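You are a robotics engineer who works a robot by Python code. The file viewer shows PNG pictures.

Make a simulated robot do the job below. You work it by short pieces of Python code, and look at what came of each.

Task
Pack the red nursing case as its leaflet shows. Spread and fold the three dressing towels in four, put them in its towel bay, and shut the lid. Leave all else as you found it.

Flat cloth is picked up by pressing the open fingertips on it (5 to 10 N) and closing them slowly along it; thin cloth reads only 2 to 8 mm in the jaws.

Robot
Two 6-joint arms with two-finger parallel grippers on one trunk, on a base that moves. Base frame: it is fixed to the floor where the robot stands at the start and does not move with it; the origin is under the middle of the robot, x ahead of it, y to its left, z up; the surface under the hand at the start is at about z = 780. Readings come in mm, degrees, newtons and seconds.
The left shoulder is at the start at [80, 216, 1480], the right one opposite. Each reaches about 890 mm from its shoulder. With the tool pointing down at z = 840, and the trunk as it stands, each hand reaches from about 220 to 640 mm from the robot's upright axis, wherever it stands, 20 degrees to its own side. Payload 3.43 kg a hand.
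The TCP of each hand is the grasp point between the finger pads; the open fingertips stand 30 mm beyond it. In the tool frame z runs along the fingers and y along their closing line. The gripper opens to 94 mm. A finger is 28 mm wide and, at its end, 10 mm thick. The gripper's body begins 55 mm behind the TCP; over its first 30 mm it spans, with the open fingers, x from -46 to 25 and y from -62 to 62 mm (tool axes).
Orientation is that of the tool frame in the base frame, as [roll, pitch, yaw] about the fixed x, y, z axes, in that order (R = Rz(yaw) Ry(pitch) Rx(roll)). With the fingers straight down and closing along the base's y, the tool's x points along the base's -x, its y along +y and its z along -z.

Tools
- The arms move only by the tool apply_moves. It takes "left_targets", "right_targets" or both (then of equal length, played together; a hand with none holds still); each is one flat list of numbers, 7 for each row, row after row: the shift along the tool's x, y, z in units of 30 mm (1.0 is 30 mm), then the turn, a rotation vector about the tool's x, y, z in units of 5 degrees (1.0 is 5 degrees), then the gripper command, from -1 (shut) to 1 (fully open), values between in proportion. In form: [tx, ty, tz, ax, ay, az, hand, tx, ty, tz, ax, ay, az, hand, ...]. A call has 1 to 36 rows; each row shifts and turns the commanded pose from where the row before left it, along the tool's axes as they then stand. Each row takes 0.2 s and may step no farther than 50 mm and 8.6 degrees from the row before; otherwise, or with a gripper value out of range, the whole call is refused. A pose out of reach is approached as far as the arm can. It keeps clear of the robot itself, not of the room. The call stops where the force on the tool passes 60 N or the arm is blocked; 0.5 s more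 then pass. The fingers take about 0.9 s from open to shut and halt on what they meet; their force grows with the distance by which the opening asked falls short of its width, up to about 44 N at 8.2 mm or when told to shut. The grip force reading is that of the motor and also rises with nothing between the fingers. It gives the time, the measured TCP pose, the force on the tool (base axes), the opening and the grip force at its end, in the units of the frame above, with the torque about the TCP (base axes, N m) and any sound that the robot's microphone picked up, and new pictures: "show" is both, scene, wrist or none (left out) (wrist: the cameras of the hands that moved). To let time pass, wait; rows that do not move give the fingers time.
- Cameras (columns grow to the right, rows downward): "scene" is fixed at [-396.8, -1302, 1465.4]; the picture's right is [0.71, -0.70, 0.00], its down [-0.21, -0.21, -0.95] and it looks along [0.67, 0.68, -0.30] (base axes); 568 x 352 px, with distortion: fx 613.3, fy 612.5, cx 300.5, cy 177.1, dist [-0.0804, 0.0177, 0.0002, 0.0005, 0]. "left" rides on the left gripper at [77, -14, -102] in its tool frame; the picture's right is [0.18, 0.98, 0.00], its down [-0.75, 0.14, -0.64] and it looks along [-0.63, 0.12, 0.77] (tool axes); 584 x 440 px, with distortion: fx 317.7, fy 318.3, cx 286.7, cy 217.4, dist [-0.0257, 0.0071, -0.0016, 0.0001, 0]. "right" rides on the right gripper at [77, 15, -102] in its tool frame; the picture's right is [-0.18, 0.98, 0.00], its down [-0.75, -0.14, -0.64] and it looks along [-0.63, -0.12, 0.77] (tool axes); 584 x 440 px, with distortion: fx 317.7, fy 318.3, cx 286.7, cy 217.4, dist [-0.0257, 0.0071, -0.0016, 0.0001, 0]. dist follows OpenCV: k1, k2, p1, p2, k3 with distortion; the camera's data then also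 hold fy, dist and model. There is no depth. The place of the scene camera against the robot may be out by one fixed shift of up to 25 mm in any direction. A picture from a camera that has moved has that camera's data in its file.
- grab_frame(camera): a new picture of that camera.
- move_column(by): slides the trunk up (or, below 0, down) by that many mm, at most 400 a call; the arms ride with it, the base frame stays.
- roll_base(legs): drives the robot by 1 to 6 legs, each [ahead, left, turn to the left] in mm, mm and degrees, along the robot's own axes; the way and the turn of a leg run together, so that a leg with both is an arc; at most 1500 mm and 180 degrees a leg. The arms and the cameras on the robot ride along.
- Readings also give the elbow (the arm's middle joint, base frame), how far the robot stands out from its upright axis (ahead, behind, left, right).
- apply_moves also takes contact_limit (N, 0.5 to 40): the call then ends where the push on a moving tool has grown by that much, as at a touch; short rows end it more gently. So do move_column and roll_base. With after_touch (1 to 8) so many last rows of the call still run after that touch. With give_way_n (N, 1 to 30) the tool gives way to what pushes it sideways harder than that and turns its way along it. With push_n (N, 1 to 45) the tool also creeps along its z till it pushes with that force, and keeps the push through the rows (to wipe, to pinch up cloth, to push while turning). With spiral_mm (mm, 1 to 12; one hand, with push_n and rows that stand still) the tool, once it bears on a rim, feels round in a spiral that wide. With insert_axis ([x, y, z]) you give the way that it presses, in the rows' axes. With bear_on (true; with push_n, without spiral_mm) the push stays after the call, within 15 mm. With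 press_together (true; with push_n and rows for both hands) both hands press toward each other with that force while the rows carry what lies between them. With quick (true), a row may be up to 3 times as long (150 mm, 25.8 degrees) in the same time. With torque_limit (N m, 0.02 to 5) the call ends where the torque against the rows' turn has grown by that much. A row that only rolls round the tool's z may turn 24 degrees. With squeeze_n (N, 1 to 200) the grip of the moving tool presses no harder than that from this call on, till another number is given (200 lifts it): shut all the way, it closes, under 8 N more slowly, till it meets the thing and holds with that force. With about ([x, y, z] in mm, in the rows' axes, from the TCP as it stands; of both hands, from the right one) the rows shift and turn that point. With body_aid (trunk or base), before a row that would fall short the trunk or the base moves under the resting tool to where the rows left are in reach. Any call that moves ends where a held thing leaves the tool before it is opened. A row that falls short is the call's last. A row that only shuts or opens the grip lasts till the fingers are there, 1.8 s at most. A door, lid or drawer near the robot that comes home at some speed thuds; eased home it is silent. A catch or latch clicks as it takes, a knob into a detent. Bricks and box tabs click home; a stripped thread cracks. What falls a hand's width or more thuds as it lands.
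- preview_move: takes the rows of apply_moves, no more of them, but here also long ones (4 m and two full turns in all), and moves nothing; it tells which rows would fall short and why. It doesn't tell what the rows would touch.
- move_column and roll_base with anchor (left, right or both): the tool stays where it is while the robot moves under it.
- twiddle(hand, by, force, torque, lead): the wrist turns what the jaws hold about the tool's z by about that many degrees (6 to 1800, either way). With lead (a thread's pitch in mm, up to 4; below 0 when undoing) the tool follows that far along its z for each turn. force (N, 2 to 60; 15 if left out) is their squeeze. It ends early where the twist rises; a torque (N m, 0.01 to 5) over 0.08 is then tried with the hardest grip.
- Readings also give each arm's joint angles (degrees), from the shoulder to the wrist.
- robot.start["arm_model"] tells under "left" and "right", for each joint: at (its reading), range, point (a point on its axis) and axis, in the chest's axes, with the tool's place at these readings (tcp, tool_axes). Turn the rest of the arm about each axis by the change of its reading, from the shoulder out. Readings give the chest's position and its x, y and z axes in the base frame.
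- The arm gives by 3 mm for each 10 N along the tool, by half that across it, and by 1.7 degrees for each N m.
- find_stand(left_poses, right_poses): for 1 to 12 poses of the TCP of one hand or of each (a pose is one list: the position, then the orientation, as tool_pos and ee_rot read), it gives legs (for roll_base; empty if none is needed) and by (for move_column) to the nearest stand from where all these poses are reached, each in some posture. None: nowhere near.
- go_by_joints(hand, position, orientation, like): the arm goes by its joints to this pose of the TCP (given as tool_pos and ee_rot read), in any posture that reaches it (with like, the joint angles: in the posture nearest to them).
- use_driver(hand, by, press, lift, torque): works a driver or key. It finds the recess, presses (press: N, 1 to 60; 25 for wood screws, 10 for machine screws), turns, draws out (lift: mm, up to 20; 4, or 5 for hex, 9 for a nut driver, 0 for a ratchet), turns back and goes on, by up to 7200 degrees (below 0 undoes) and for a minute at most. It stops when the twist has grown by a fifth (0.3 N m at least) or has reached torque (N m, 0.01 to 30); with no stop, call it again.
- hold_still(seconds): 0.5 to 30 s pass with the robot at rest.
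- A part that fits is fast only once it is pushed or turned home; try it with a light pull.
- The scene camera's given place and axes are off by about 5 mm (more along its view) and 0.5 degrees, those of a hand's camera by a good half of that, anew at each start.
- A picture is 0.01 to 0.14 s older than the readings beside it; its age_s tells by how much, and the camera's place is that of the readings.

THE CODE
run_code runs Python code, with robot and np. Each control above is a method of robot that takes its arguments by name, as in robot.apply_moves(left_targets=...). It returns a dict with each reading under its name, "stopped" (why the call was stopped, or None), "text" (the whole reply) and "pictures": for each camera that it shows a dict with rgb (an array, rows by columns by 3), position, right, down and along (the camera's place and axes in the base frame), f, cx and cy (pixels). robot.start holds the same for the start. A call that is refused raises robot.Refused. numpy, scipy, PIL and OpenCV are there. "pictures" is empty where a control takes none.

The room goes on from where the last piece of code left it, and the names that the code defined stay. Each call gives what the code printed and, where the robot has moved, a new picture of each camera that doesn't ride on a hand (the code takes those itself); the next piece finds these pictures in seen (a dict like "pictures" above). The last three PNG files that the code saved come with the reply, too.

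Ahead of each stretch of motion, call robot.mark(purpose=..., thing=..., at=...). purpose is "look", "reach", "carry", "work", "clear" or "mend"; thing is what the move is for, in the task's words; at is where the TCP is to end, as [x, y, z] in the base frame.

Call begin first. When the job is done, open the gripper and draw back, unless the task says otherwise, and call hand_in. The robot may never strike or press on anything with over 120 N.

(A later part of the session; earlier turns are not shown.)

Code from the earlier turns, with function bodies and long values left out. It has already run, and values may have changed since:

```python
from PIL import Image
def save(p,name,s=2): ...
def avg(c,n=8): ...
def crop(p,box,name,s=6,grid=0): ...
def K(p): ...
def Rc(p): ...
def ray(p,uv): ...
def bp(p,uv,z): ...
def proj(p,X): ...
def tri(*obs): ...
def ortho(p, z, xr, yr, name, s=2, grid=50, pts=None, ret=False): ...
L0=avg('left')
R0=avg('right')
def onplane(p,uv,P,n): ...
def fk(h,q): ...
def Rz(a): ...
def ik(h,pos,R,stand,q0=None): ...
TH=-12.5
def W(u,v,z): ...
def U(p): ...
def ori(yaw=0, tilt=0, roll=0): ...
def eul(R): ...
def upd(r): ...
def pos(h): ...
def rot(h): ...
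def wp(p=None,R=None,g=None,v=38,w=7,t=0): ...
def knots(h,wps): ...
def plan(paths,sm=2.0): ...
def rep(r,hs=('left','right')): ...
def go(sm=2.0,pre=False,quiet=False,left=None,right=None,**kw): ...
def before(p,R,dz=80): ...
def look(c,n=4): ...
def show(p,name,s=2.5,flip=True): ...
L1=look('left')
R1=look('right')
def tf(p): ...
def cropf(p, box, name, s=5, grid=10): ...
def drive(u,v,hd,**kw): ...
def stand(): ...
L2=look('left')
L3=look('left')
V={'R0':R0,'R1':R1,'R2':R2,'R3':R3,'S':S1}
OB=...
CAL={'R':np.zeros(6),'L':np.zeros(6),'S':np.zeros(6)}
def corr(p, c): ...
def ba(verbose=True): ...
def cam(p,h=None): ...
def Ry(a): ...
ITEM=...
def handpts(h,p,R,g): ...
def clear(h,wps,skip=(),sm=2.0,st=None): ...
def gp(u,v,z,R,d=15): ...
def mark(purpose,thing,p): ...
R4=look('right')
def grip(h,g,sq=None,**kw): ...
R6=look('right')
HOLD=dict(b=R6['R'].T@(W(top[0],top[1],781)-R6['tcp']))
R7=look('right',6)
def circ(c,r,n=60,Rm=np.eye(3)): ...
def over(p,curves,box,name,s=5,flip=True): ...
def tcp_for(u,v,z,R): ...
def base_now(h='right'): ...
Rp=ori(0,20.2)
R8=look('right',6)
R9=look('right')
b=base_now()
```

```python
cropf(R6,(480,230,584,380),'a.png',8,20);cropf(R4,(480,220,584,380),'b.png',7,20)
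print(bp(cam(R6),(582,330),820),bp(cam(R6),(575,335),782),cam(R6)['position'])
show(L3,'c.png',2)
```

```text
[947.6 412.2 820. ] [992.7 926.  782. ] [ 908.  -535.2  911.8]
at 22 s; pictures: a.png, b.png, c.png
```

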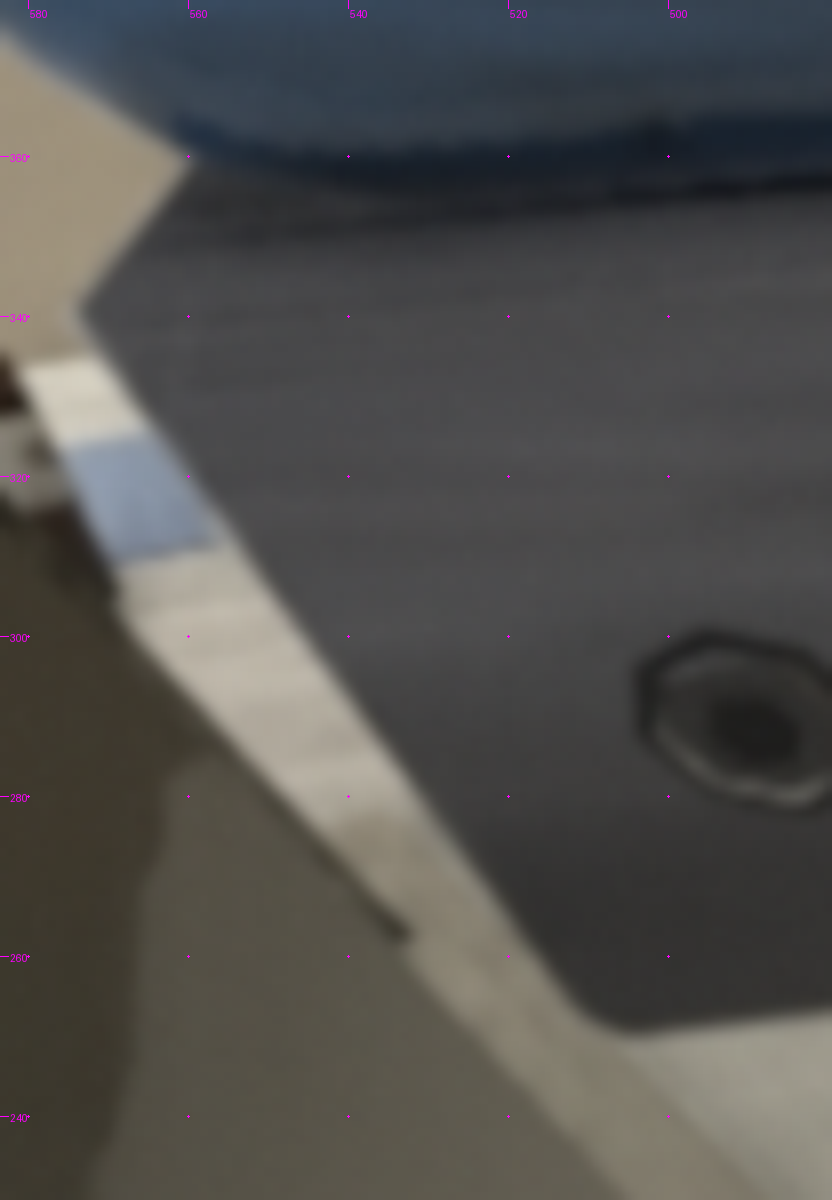

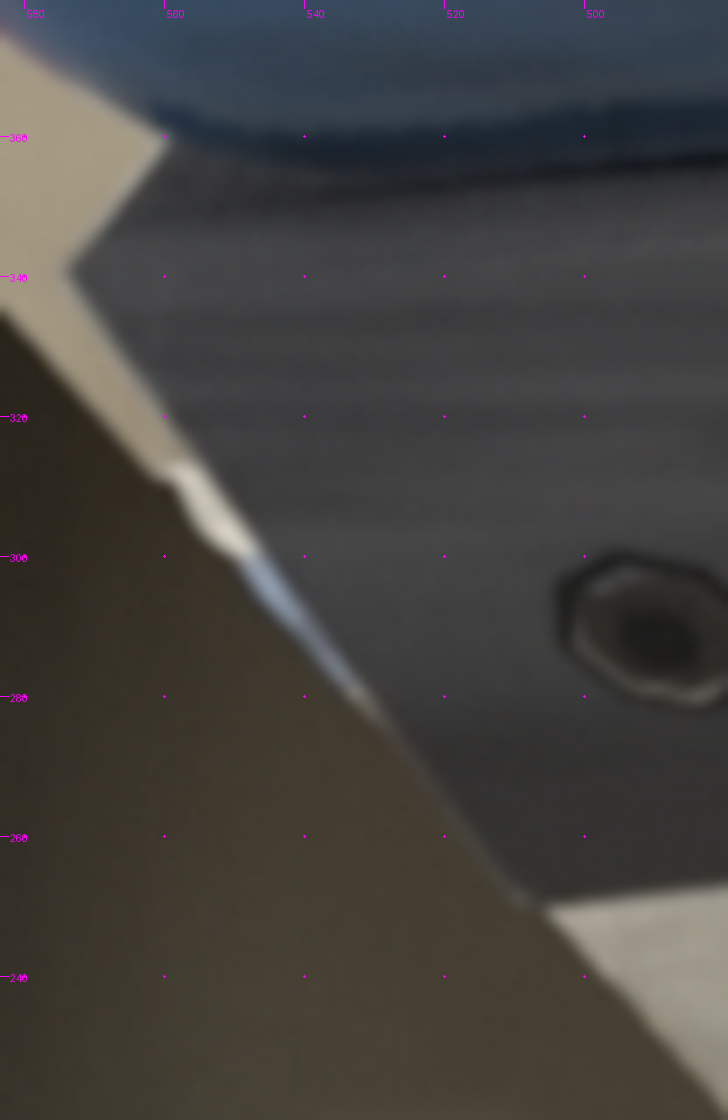

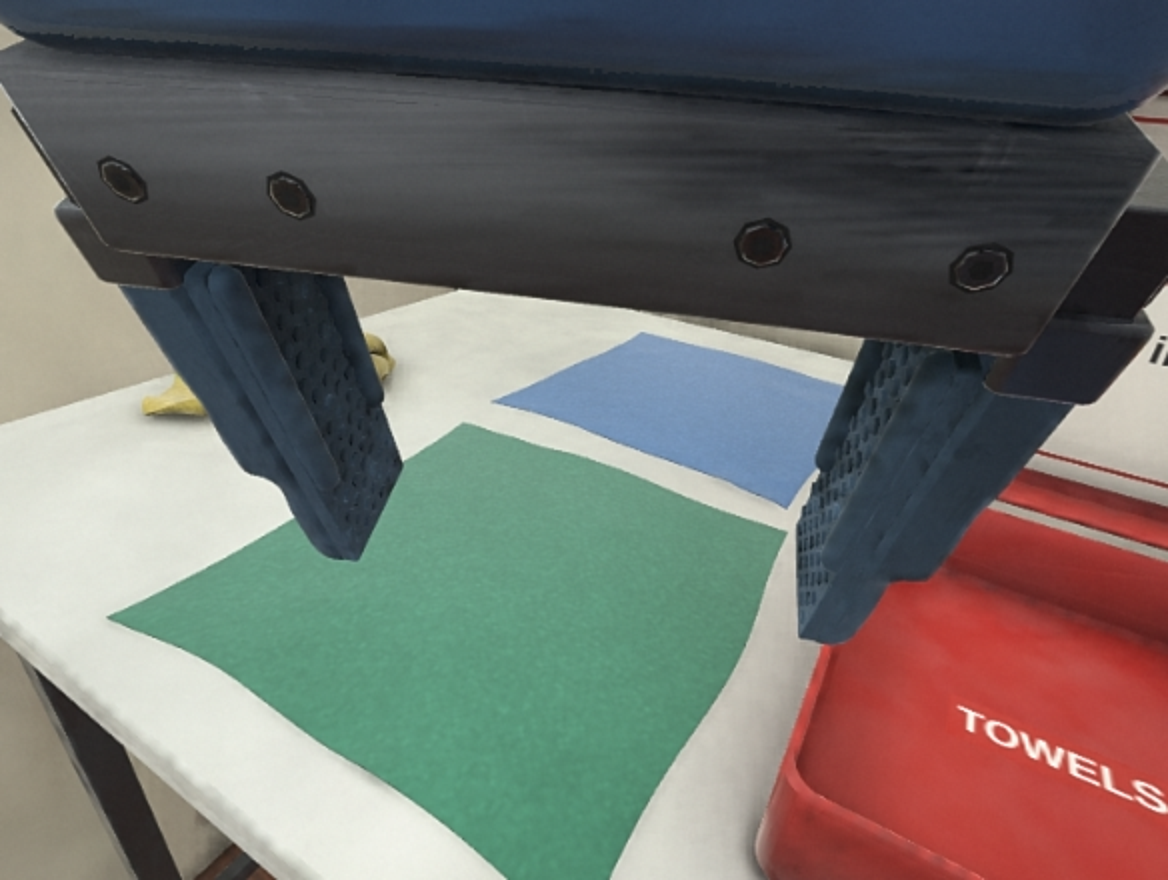

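```python
print('iodine edge',bp(cam(R6),(569,305),782))
ITEM['spirit']=(643,-88.5,866,15)
mark('clear','spirit bottle',W(610,-500,950))
r=grip('right',44)
p=pos('right')
path=[wp(p+W(-6,0,55),v=28),wp(W(590,-150,950),ori(0,20),60),wp(W(610,-520,950),ori(-5,20),66,v=45)]
clear('right',path,skip=['spirit'])
r=go(right=path)
R10=look('right');S2=look('scene',8);show(R10,'a.png',2);show(S2,'b.png',3,False)
```

```text
iodine edge [944.2 307.7 782. ]
t 22.9 stopped: None
  right uvz [640.2 -88.6 849.1] yaw/tilt/roll [ 0.1 20.3 -0.2] F [-1.5 -0.2  0.1] gap 43.5 gf 0.0
  > right joints allow a turn about the tool's z of: [110.0, -220.0]
right 15 rows; ik err 0.0 {'lid': (26, 0, 1), 'case': (0, 0, 0)} q [  57.1  -18.2    0.   140.6    9.1 -104.2  -23.1]
t 25.7 stopped: None
  right uvz [ 605.2 -398.4  950.4] yaw/tilt/roll [-2.9 20.   0.2] F [1.1 2.  0.2] gap 65.5 gf 0.1
  > right hand out of reach, approached as far as the arm can: row 12 (row 12: the arm would meet the robot's body; short by 35.0 mm and 0.0 degrees)
  > right joints allow a turn about the tool's z of: [160.0, -170.0]
at 26 s; pictures: scene, a.png, b.png
```

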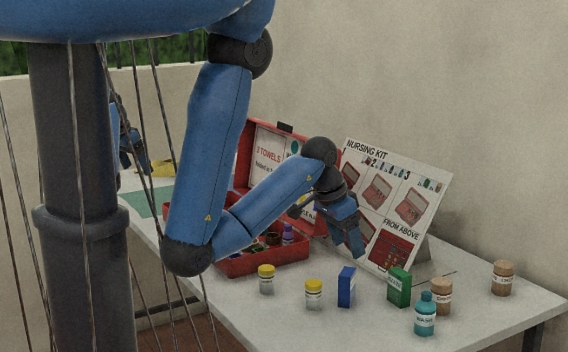

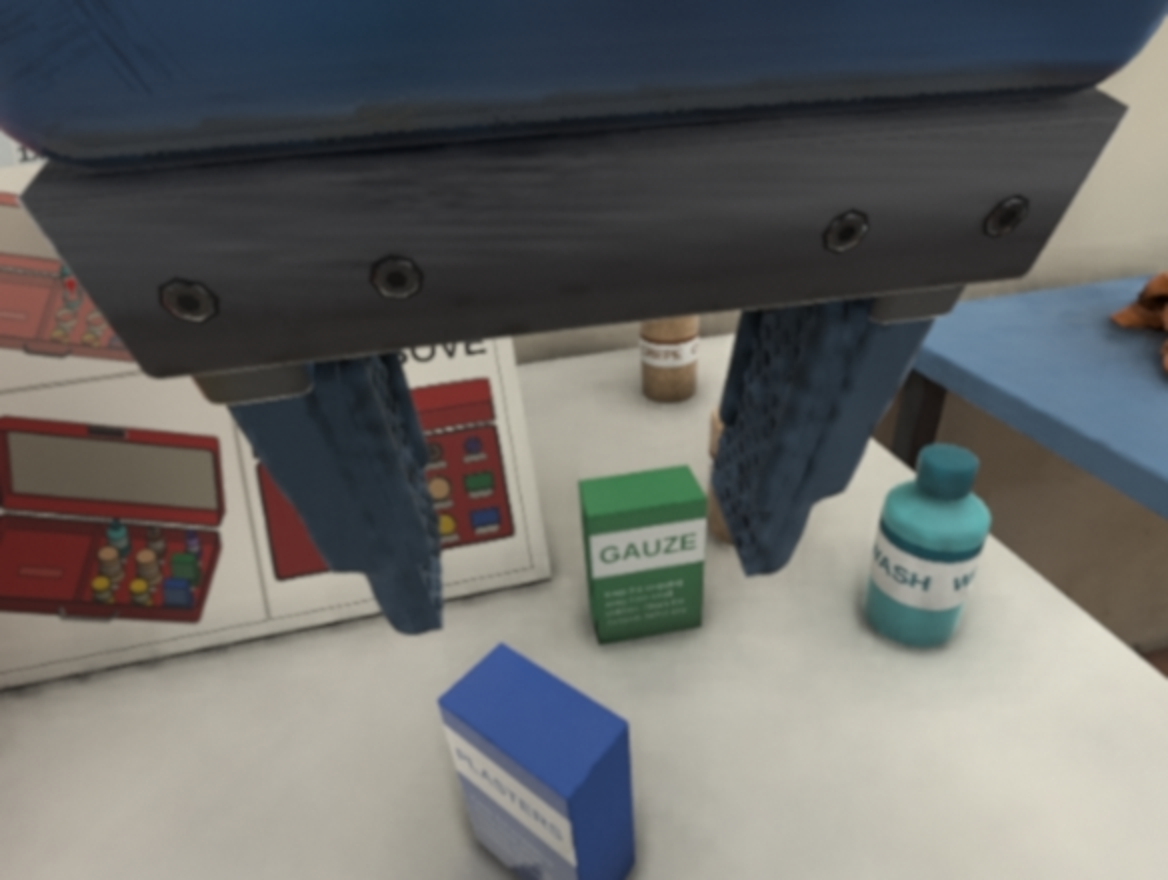

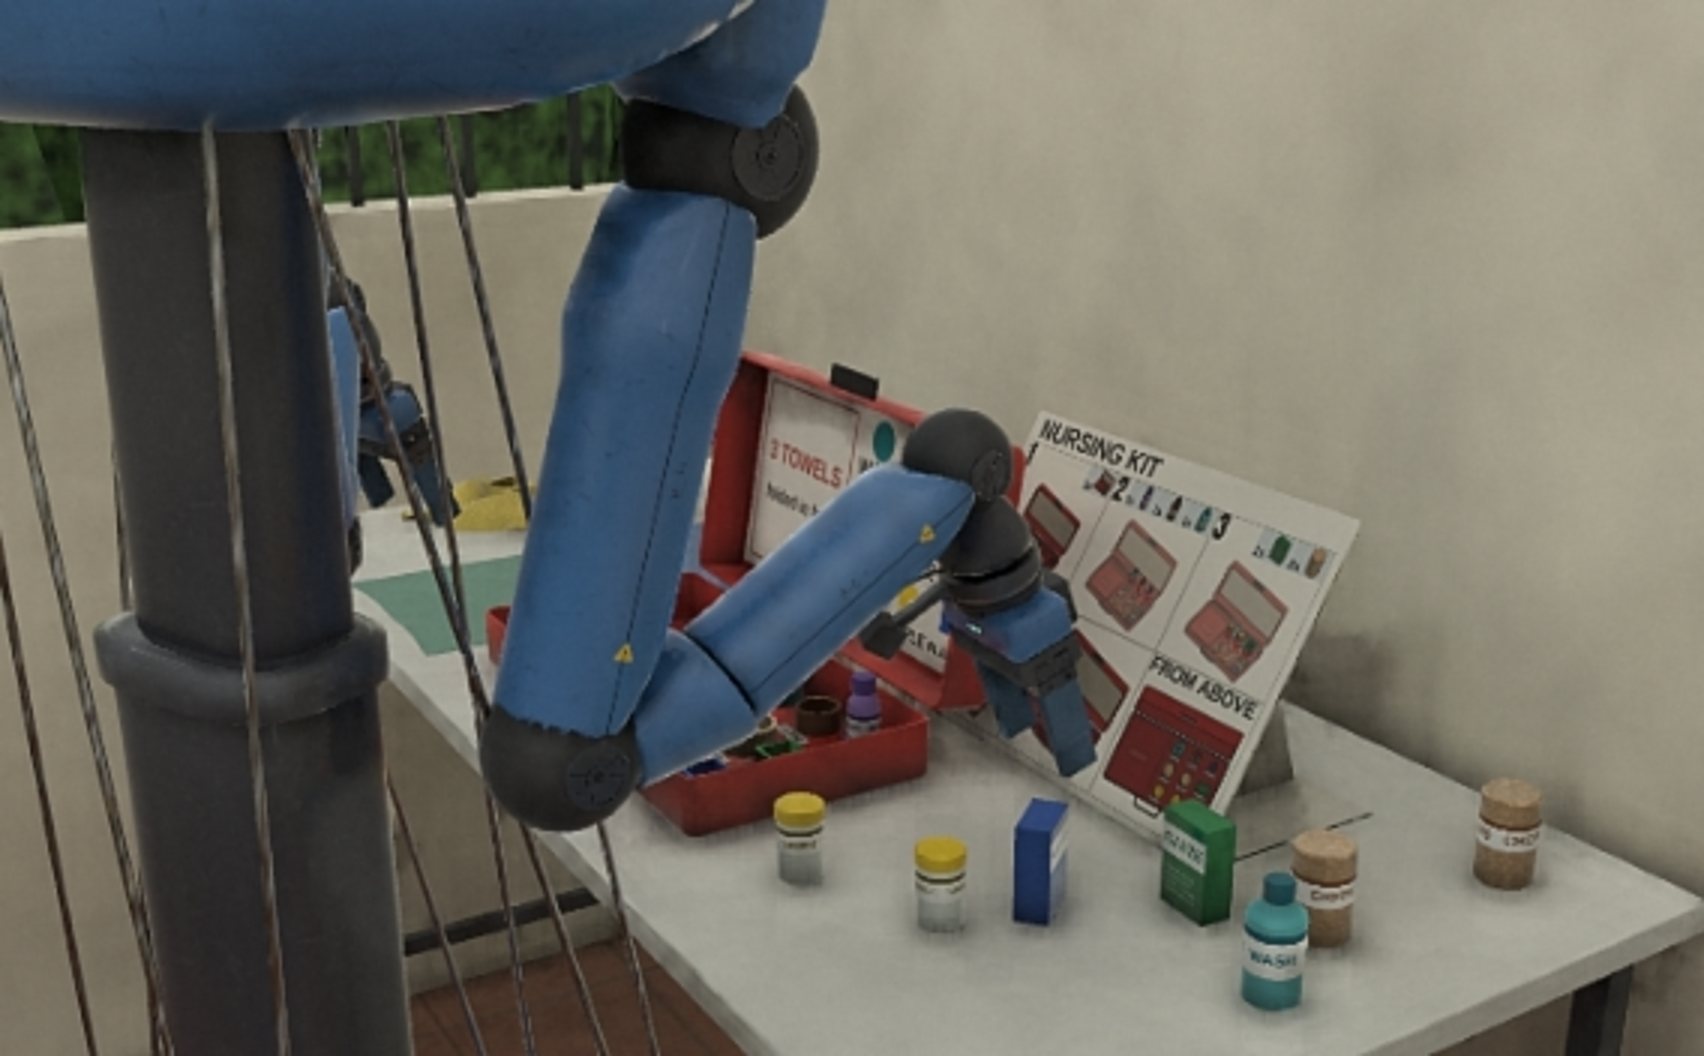

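```python
c=W(197,430,0);st=(c[0],c[1],TH-25,1360)
for R_ in (ori(-45,20),ori(-55,25)):
    q,e,pts=ik('left',W(925,322,848),R_,st);print(q,e,U(pts[3]),U(pts[5]))
mark('reach','iodine bottle',W(796,680,960))
r=drive(197,430,-25)
L4=look('left');R11=look('right');show(L4,'a.png',2);show(R11,'b.png',2)
```

```text
[  1.8  36.3   0.   51.5   7.8 -69.3 -23.4] 3.928884419489801e-13 [ 584.9  495.7 1090. ] [ 875.4  371.5 1040.6]
[  3.9  34.5   0.   53.3  14.8 -67.4 -37.1] 2.584787847615311e-13 [ 580.5  506.7 1082.7] [ 875.3  392.9 1033.8]
stand [196.2 436.4] -25.5 [287.0, 383.2, 1359.4] [470.0, 380.0, 540.0, 360.0]
t 30.4 stopped: None
  left uvz [798.5 684.3 960.7] yaw/tilt/roll [-30.1  21.9  -0.1] F [ 0.8  0.3 -0.8] gap 94.0 gf 0.0
  right uvz [341.3  25.1 950. ] yaw/tilt/roll [-53.1  20.    0.2] F [0.1 0.8 0. ] gap 65.5 gf 0.1
  > cut short: leg 1
at 30 s; pictures: scene, a.png, b.png
```

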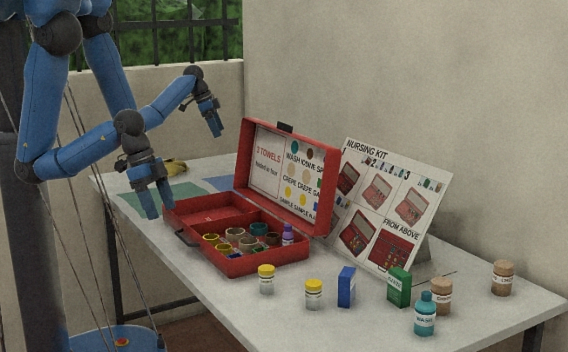

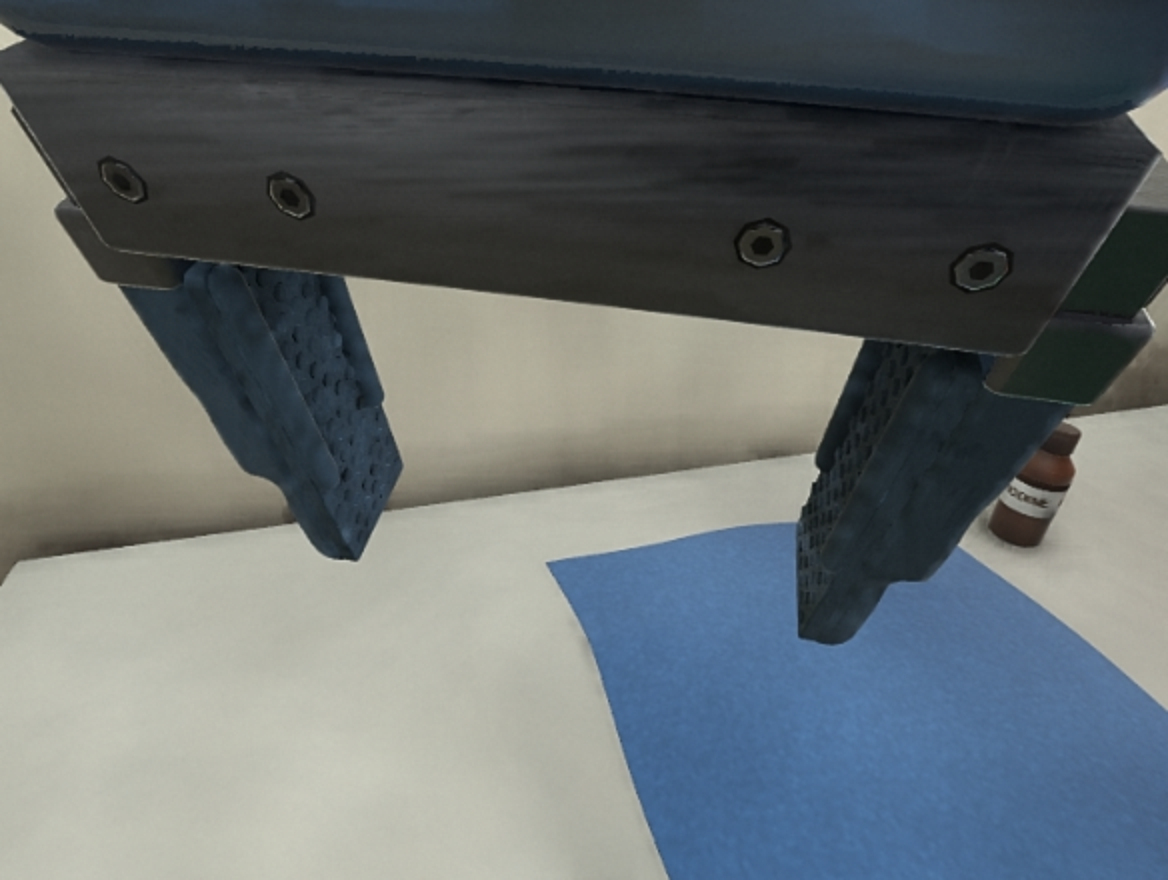

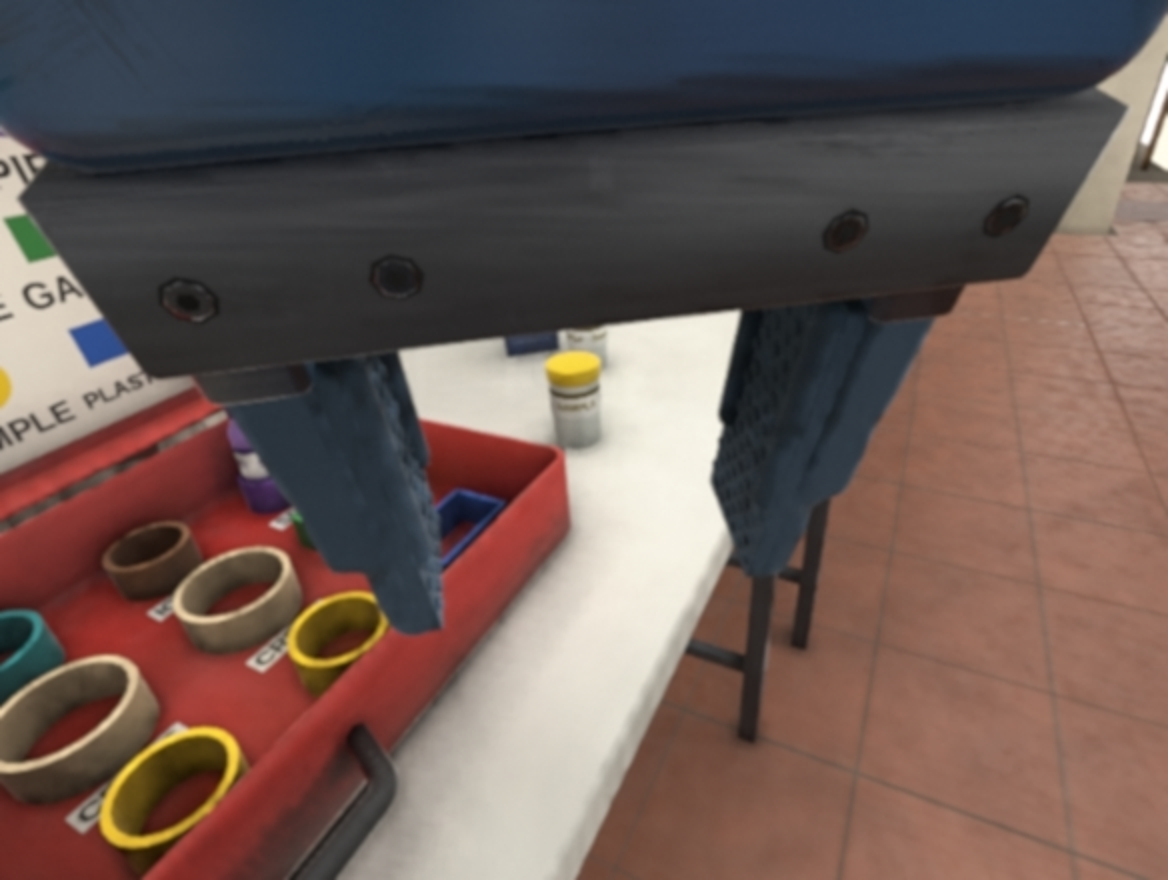

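```python
print(r['text'])
crop(L4,(20,140,140,260),'a.png',7,10)
ortho(cam(L4),782,(700,1100),(200,700),'b.png',2,50)
```

```text
time: 30.4
left_tool_pos: [927.7, 495.2, 960.7]
left_ee_rot: [-179.9, 21.9, 137.4]
left_contact_force: [0.8, 0.1, -0.8]
left_wrist_torque: [-0.02, 0.29, -0.19]
left_finger_gap: 94.0
left_grasp_force: 0.0
left_joint angles: [43.8, 10.8, 0.0, 111.9, 17.1, -107.1, -41.4]
left_elbow: [586.0, 517.0, 1010.0]
right_tool_pos: [338.6, -49.4, 950.0]
right_ee_rot: [179.8, 20.0, 114.4]
right_contact_force: [0.3, 0.8, 0.0]
right_wrist_torque: [-0.06, 0.09, -0.02]
right_finger_gap: 65.5
right_grasp_force: 0.1
right_joint angles: [21.3, -24.7, 0.0, 145.0, -2.2, -100.4, 5.9]
right_elbow: [158.0, 265.0, 1015.0]
trunk travel left (down, up): [-691.0, 149.0]
robot x, y, heading: [286.0, 383.6, -38.0]
stands out: [470.0, 380.0, 540.0, 360.0]
chest position: [287.0, 383.2, 1359.4]
chest axes: [[0.7917, -0.6109, 0.0], [0.6109, 0.7917, 0.0008], [-0.0005, -0.0006, 1.0]]
cut short: leg 1
at 30 s; pictures: a.png, b.png
```

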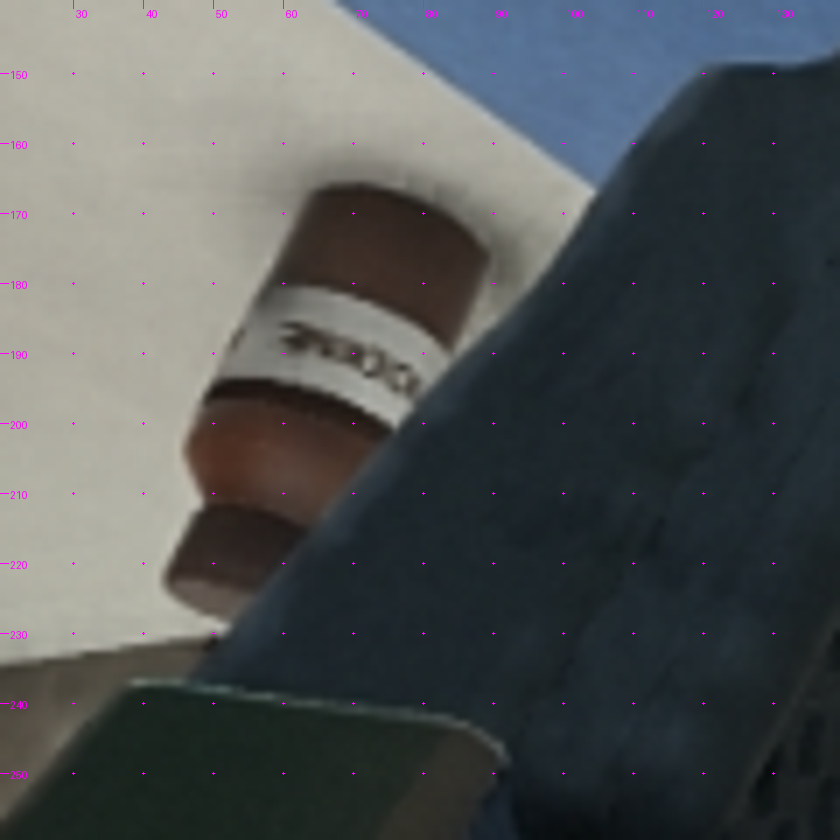

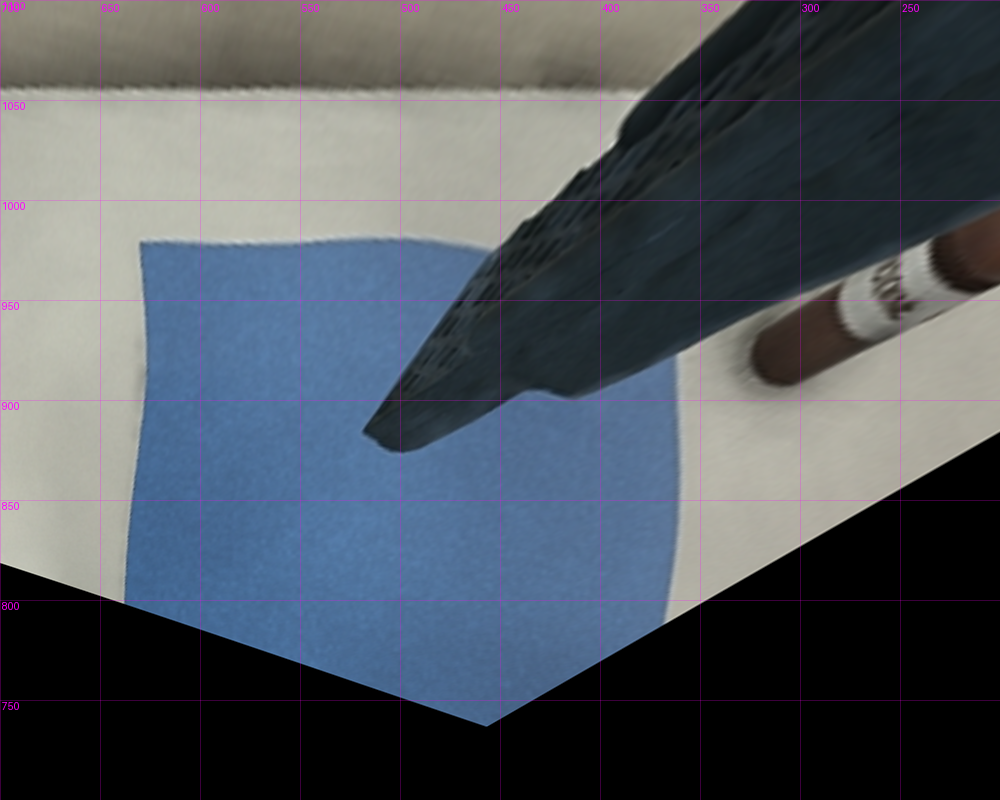

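```python
Ri=ori(-65,22);G=gp(924,308,832,Ri)
pre=[wp(W(880,480,950),ori(-52,22),75),wp(W(902,355,920),Ri,60)]
clear('left',pre+[wp(G+[0,0,35]-10*Ri[:,2]),wp(G,v=15)])
t=go(left=pre+[wp(G+[0,0,35]-10*Ri[:,2]),wp(G,v=15)],pre=True)
def safe(h,path,skip=(),lim=8,**kw):
    clear(h,path,skip);t=go(pre=True,**{h:path})
    if 'every row is in reach' not in t: print('NOT RUN');return None
    return go(**{h:path},**kw)
```

```text
left 16 rows; ik err 0.0 {} q [  3.4  39.    0.   45.8  15.8 -69.1 -46.6]
16 every row is in reach
at 30 s; pictures: scene
```

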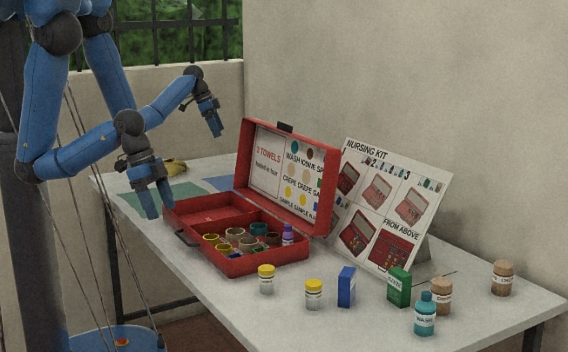

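```python
mark('reach','iodine bottle',G)
r=go(left=pre)
L5=look('left');show(L5,'a.png',2);crop(L5,(200,20,380,240),'b.png',5,10)
```

```text
t 33.2 stopped: None
  left uvz [902.8 355.3 919.1] yaw/tilt/roll [-65.   21.9  -0.1] F [-1.1  0.9 -0.2] gap 61.5 gf 0.1
  > left joints allow a turn about the tool's z of: [120.0, -210.0]
at 33 s; pictures: scene, a.png, b.png
```

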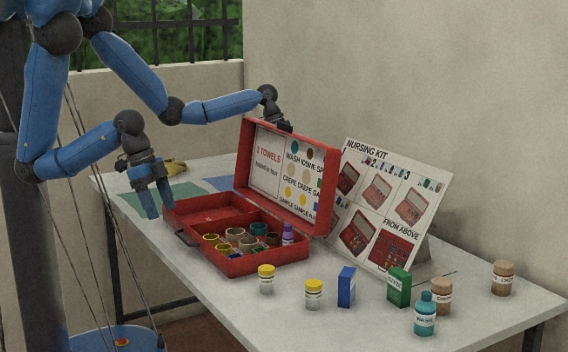

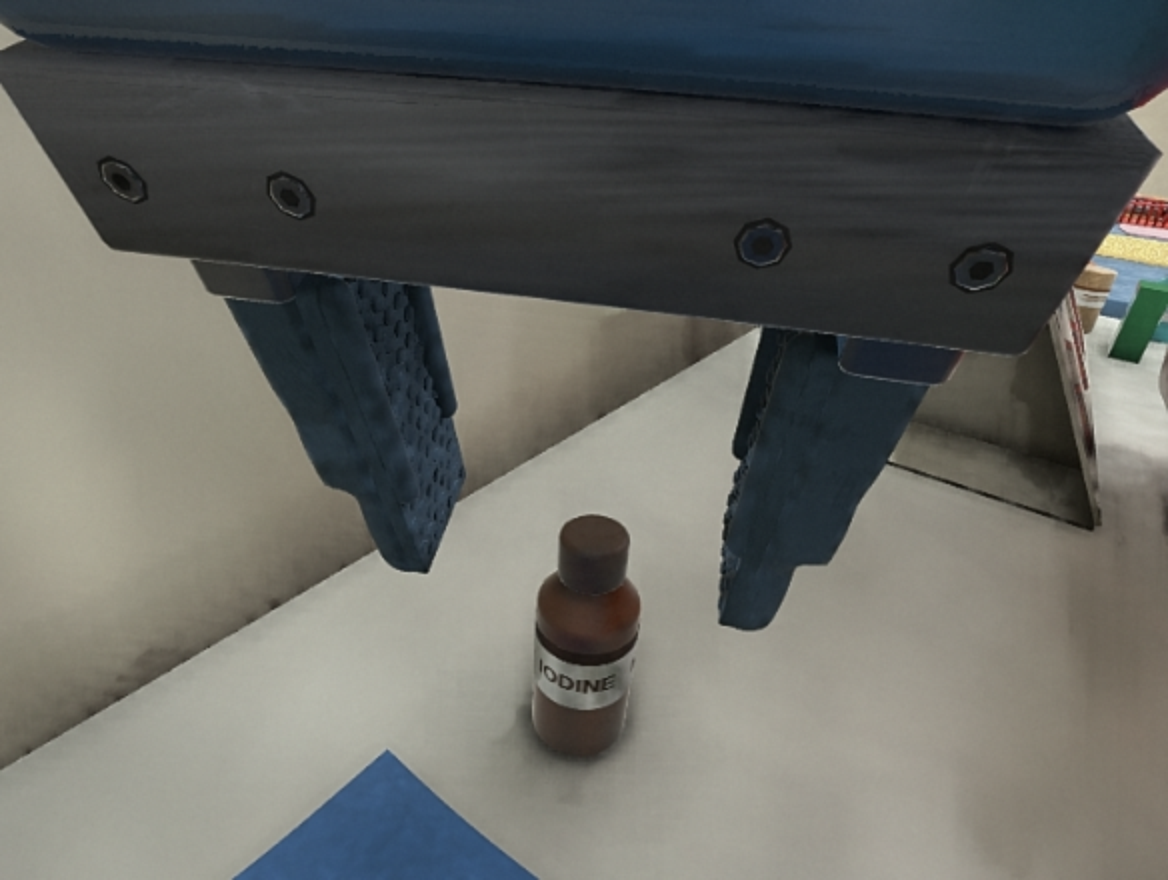

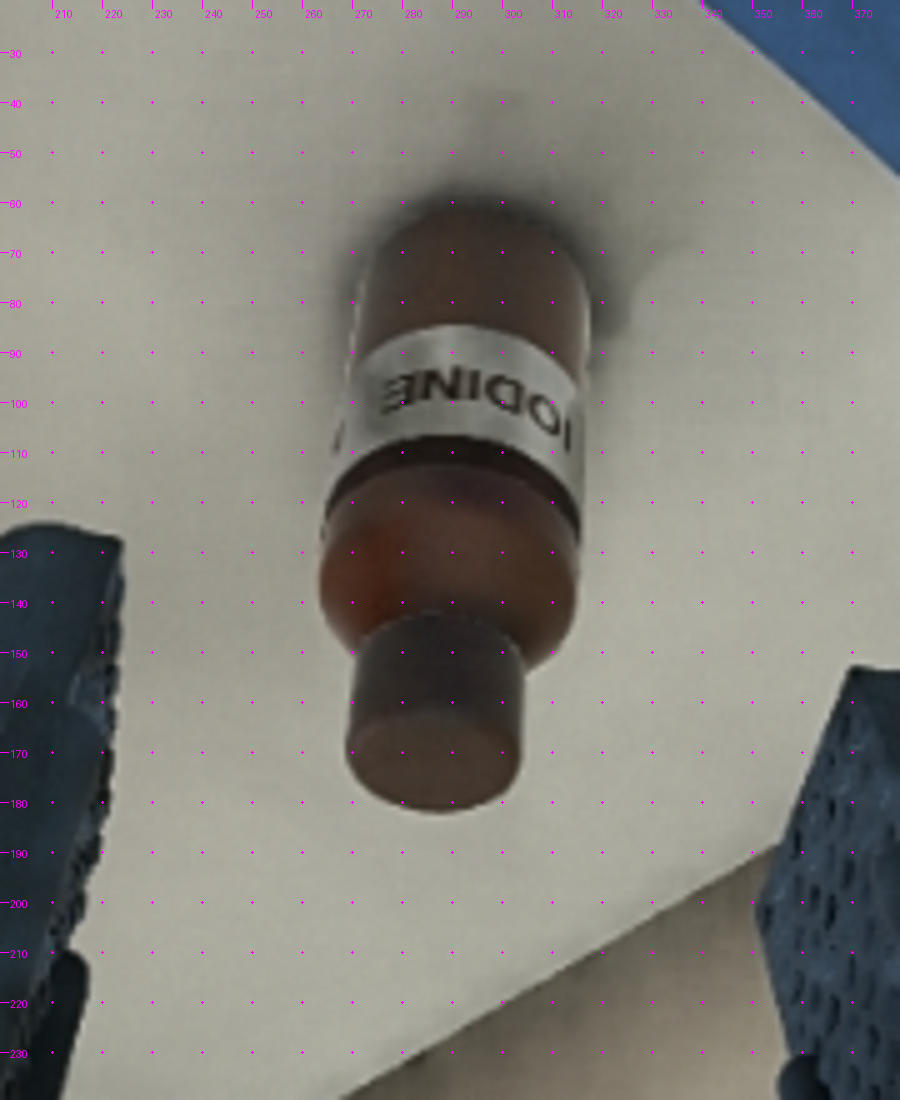

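```python
def fl(x,y,s=2): return (583.5-x/s-.0,439.5-y/s)
V.update(L0=L0,L1=L1,L2=L2,L3=L3,L4=L4,L5=L5)
OB.update({'GFL':{'L0':(465,172),'L1':fl(600,562),'L2':fl(466,540),'L3':fl(465,423),'S':(189.3,181.2)},
'GFR':{'L0':(312,111),'L1':fl(918,637),'L2':fl(750,660),'L3':fl(786,532)},
'GNL':{'L1':fl(458,862),'L2':fl(167,770),'L3':fl(108,617),'S':(116.3,194.3)},
'BNL':{'L1':fl(608,530),'L2':fl(492,512),'L3':fl(495,401)},
'BFL':{'L0':(357,285),'L1':fl(677,421),'L2':fl(631,420),'L3':fl(641,333),'L4':fl(547,562)},
'BNR':{'L0':(309,130.5),'L1':fl(905,611),'L2':fl(754,633),'L3':fl(787,508)},
'iod':{'L5':(286.3,171.5),'L4':(51.5,226.3)}})
PT=ba(False)
for k in('GFL','GFR','GNL','BNL','BFL','BNR','iod'):print(k,PT[k])
print(CAL)
c=PT['iod'];over(L5,[circ([c[0],c[1],782],16.5),circ(c,10.5),circ([c[0],c[1],838],17)],(200,20,380,240),'a.png',4)
```

```text
GFL [663.1 636.8 782.2]
GFR [670.8 368.5 780.4]
GNL [391.1 634.8 782.6]
BNL [713.1 644.2 781.8]
BFL [981.3 628.  782.6]
BNR [698.2 375.6 782.1]
iod [923.  311.6 866.9]
{'R': array([-2.1, -1.4,  3.3,  0.1, -0.3, -0.1]), 'L': array([-3.6, -2.4,  7.1, -0.4, -0.1,  0. ]), 'S': array([-16.8, -10.5,   1.3,   0. ,  -0.1,  -0.2])}
at 33 s; pictures: a.png
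```

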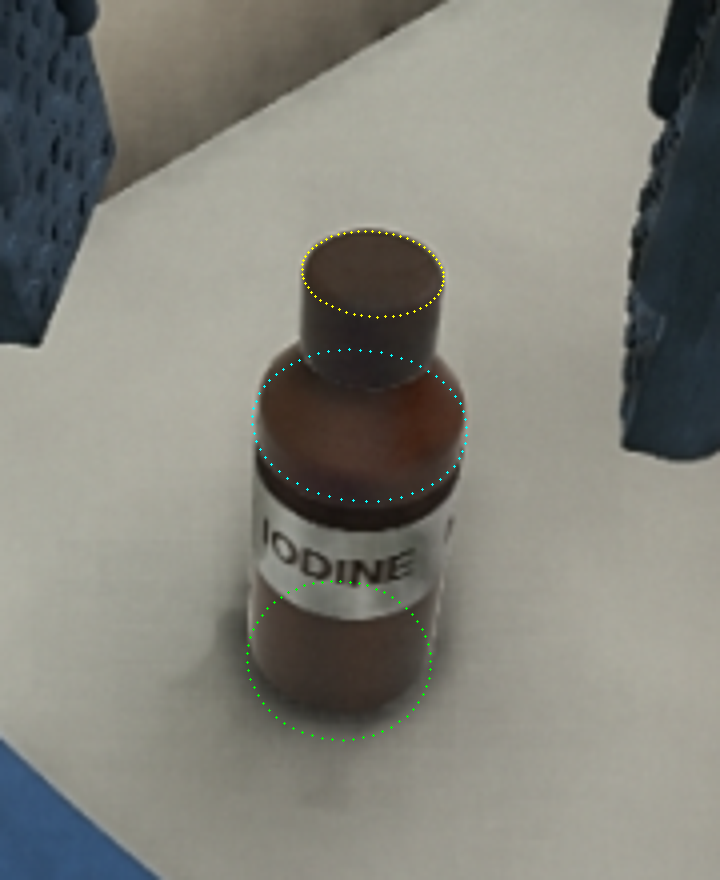

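```python
G=gp(923.6,310.4,833,Ri)
r=safe('left',[wp(G+[0,0,35]-10*Ri[:,2],Ri,60,v=30),wp(G,v=16)])
L6=look('left');crop(L6,(200,40,380,290),'a.png',4,10)
r=grip('left',0,22)
L7=look('left');crop(L7,(200,40,380,290),'b.png',4,10)
```

```text
left 7 rows; ik err 0.0 {} q [  3.5  38.7   0.   46.5  15.9 -69.6 -46.6]
7 every row is in reach
t 35.0 stopped: None
  left uvz [921.1 315.6 847.2] yaw/tilt/roll [-65.  22.   0.] F [ 0.8 -0.5 -0.4] gap 61.5 gf 0.0
  > left joints allow a turn about the tool's z of: [120.0, -210.0]
t 36.8 stopped: None
  left uvz [921.3 315.7 847.5] yaw/tilt/roll [-65.   21.9  -0.1] F [ 0.8  0.5 -1.3] gap 32.6 gf 18.9
  > left joints allow a turn about the tool's z of: [120.0, -210.0]
at 37 s; pictures: scene, a.png, b.png
```

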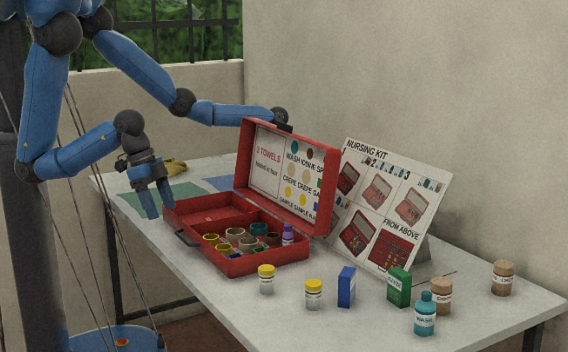

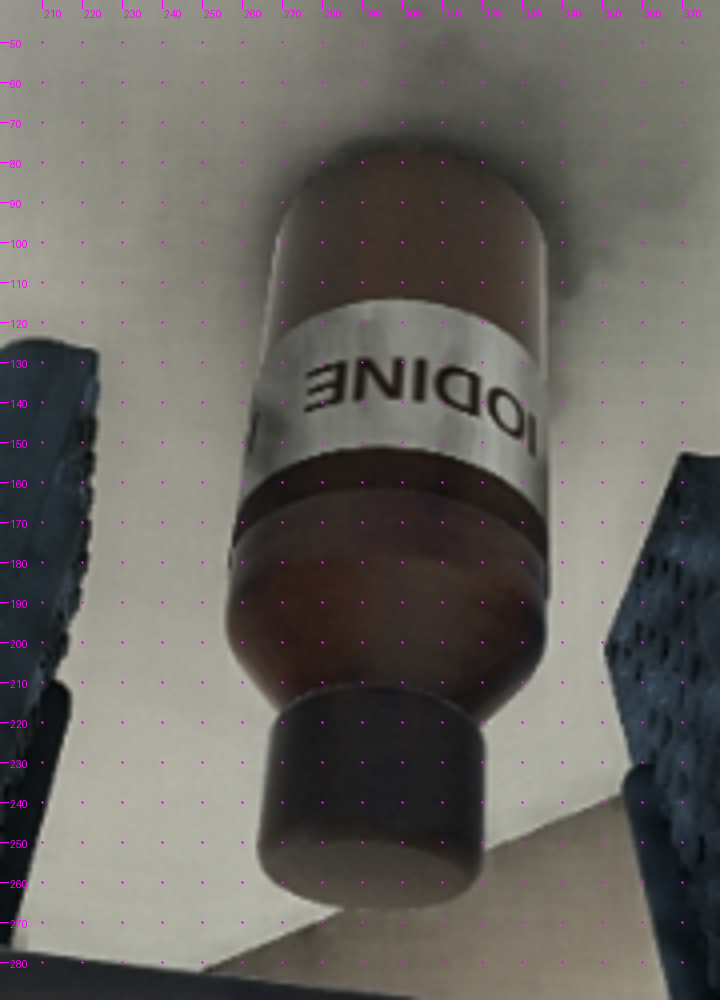

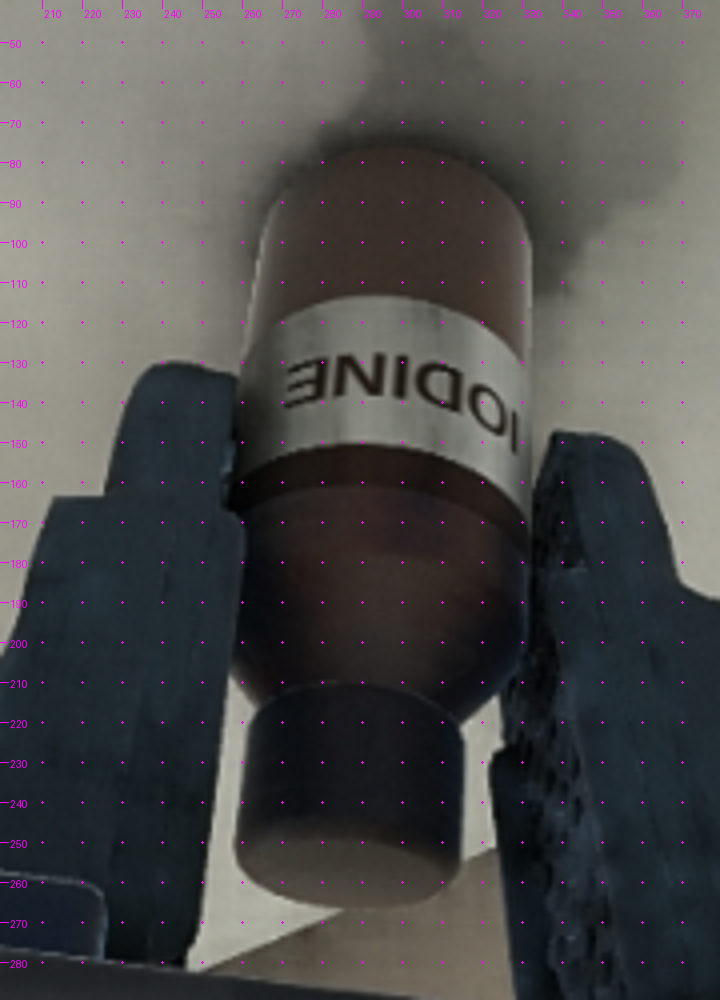

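```python
V['L6']=L6;OB['iod']['L6']=(292,257.7)
PT=ba(False);print(PT['iod'],CAL['L'])
top=bp(cam(L7),(286.4,257.3),PT['iod'][2]);print(top)
HOLD=dict(b=L7['R'].T@(W(top[0],top[1],781.5)-L7['tcp']));print(HOLD)
mark('carry','iodine bottle',W(638,-8,852))
path=[wp(W(905,355,905),Ri,v=30),wp(W(840,460,945),ori(-55,22)),wp(W(650,430,945),ori(-50,22))]
r=safe('left',path)
```

```text
[925.6 307.4 863.2] [-4.1 -2.4  7.6 -0.3 -0.1  0.1]
[924.4 305.6 863.2]
{'b': array([14.9, -1.4, 65.1])}
left 13 rows; ik err 0.0 {} q [   1.1   -9.7    0.   132.1    9.6 -102.2  -22. ]
13 every row is in reach
t 39.8 stopped: None
  left uvz [649.1 430.7 943.7] yaw/tilt/roll [-49.8  22.2  -0.1] F [ 0.9 -0.5 -1.8] gap 32.6 gf 18.9
  > left joints allow a turn about the tool's z of: [150.0, -190.0]
at 40 s; pictures: scene
```

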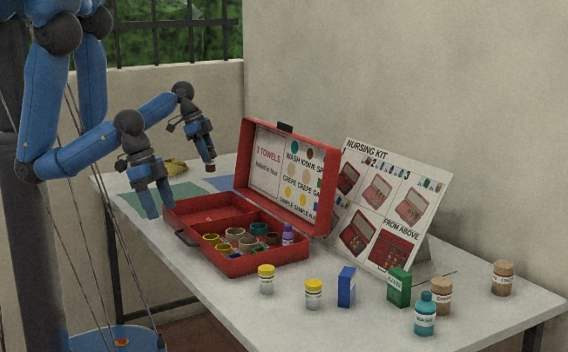

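```python
r=drive(165,-245,25)
Rp=ori(0,22)
r=safe('left',[wp(W(590,-8,935),Rp)])
L8=look('left',6);show(L8,'a.png',2);ortho(cam(L8),809,(540,690),(-150,130),'b.png',5,20)
```

```text
stand [ 174.9 -241. ] 26.6 [121.5, -272.7, 1359.4] [440.0, 390.0, 380.0, 380.0]
t 44.4 stopped: None
  left uvz [462.6 110.  943.5] yaw/tilt/roll [ 1.9 22.2 -0.2] F [-0.7 -0.2 -1.8] gap 32.6 gf 19.2
  right uvz [ 590.  -382.2  950.5] yaw/tilt/roll [-1.4 20.   0.1] F [ 0.5  0.5 -0.7] gap 65.5 gf 0.1
  > cut short: leg 1
left 7 rows; ik err 0.0 {} q [-25.9   5.    0.  114.3   0.3 -97.3  -0.6]
7 every row is in reach
t 46.3 stopped: None
  left uvz [590.8  -8.7 935.1] yaw/tilt/roll [ 0.1 22.   0.2] F [-0.4  0.6 -0.9] gap 32.6 gf 19.6
  > left joints allow a turn about the tool's z of: [170.0, -170.0]
at 46 s; pictures: scene, a.png, b.png
```

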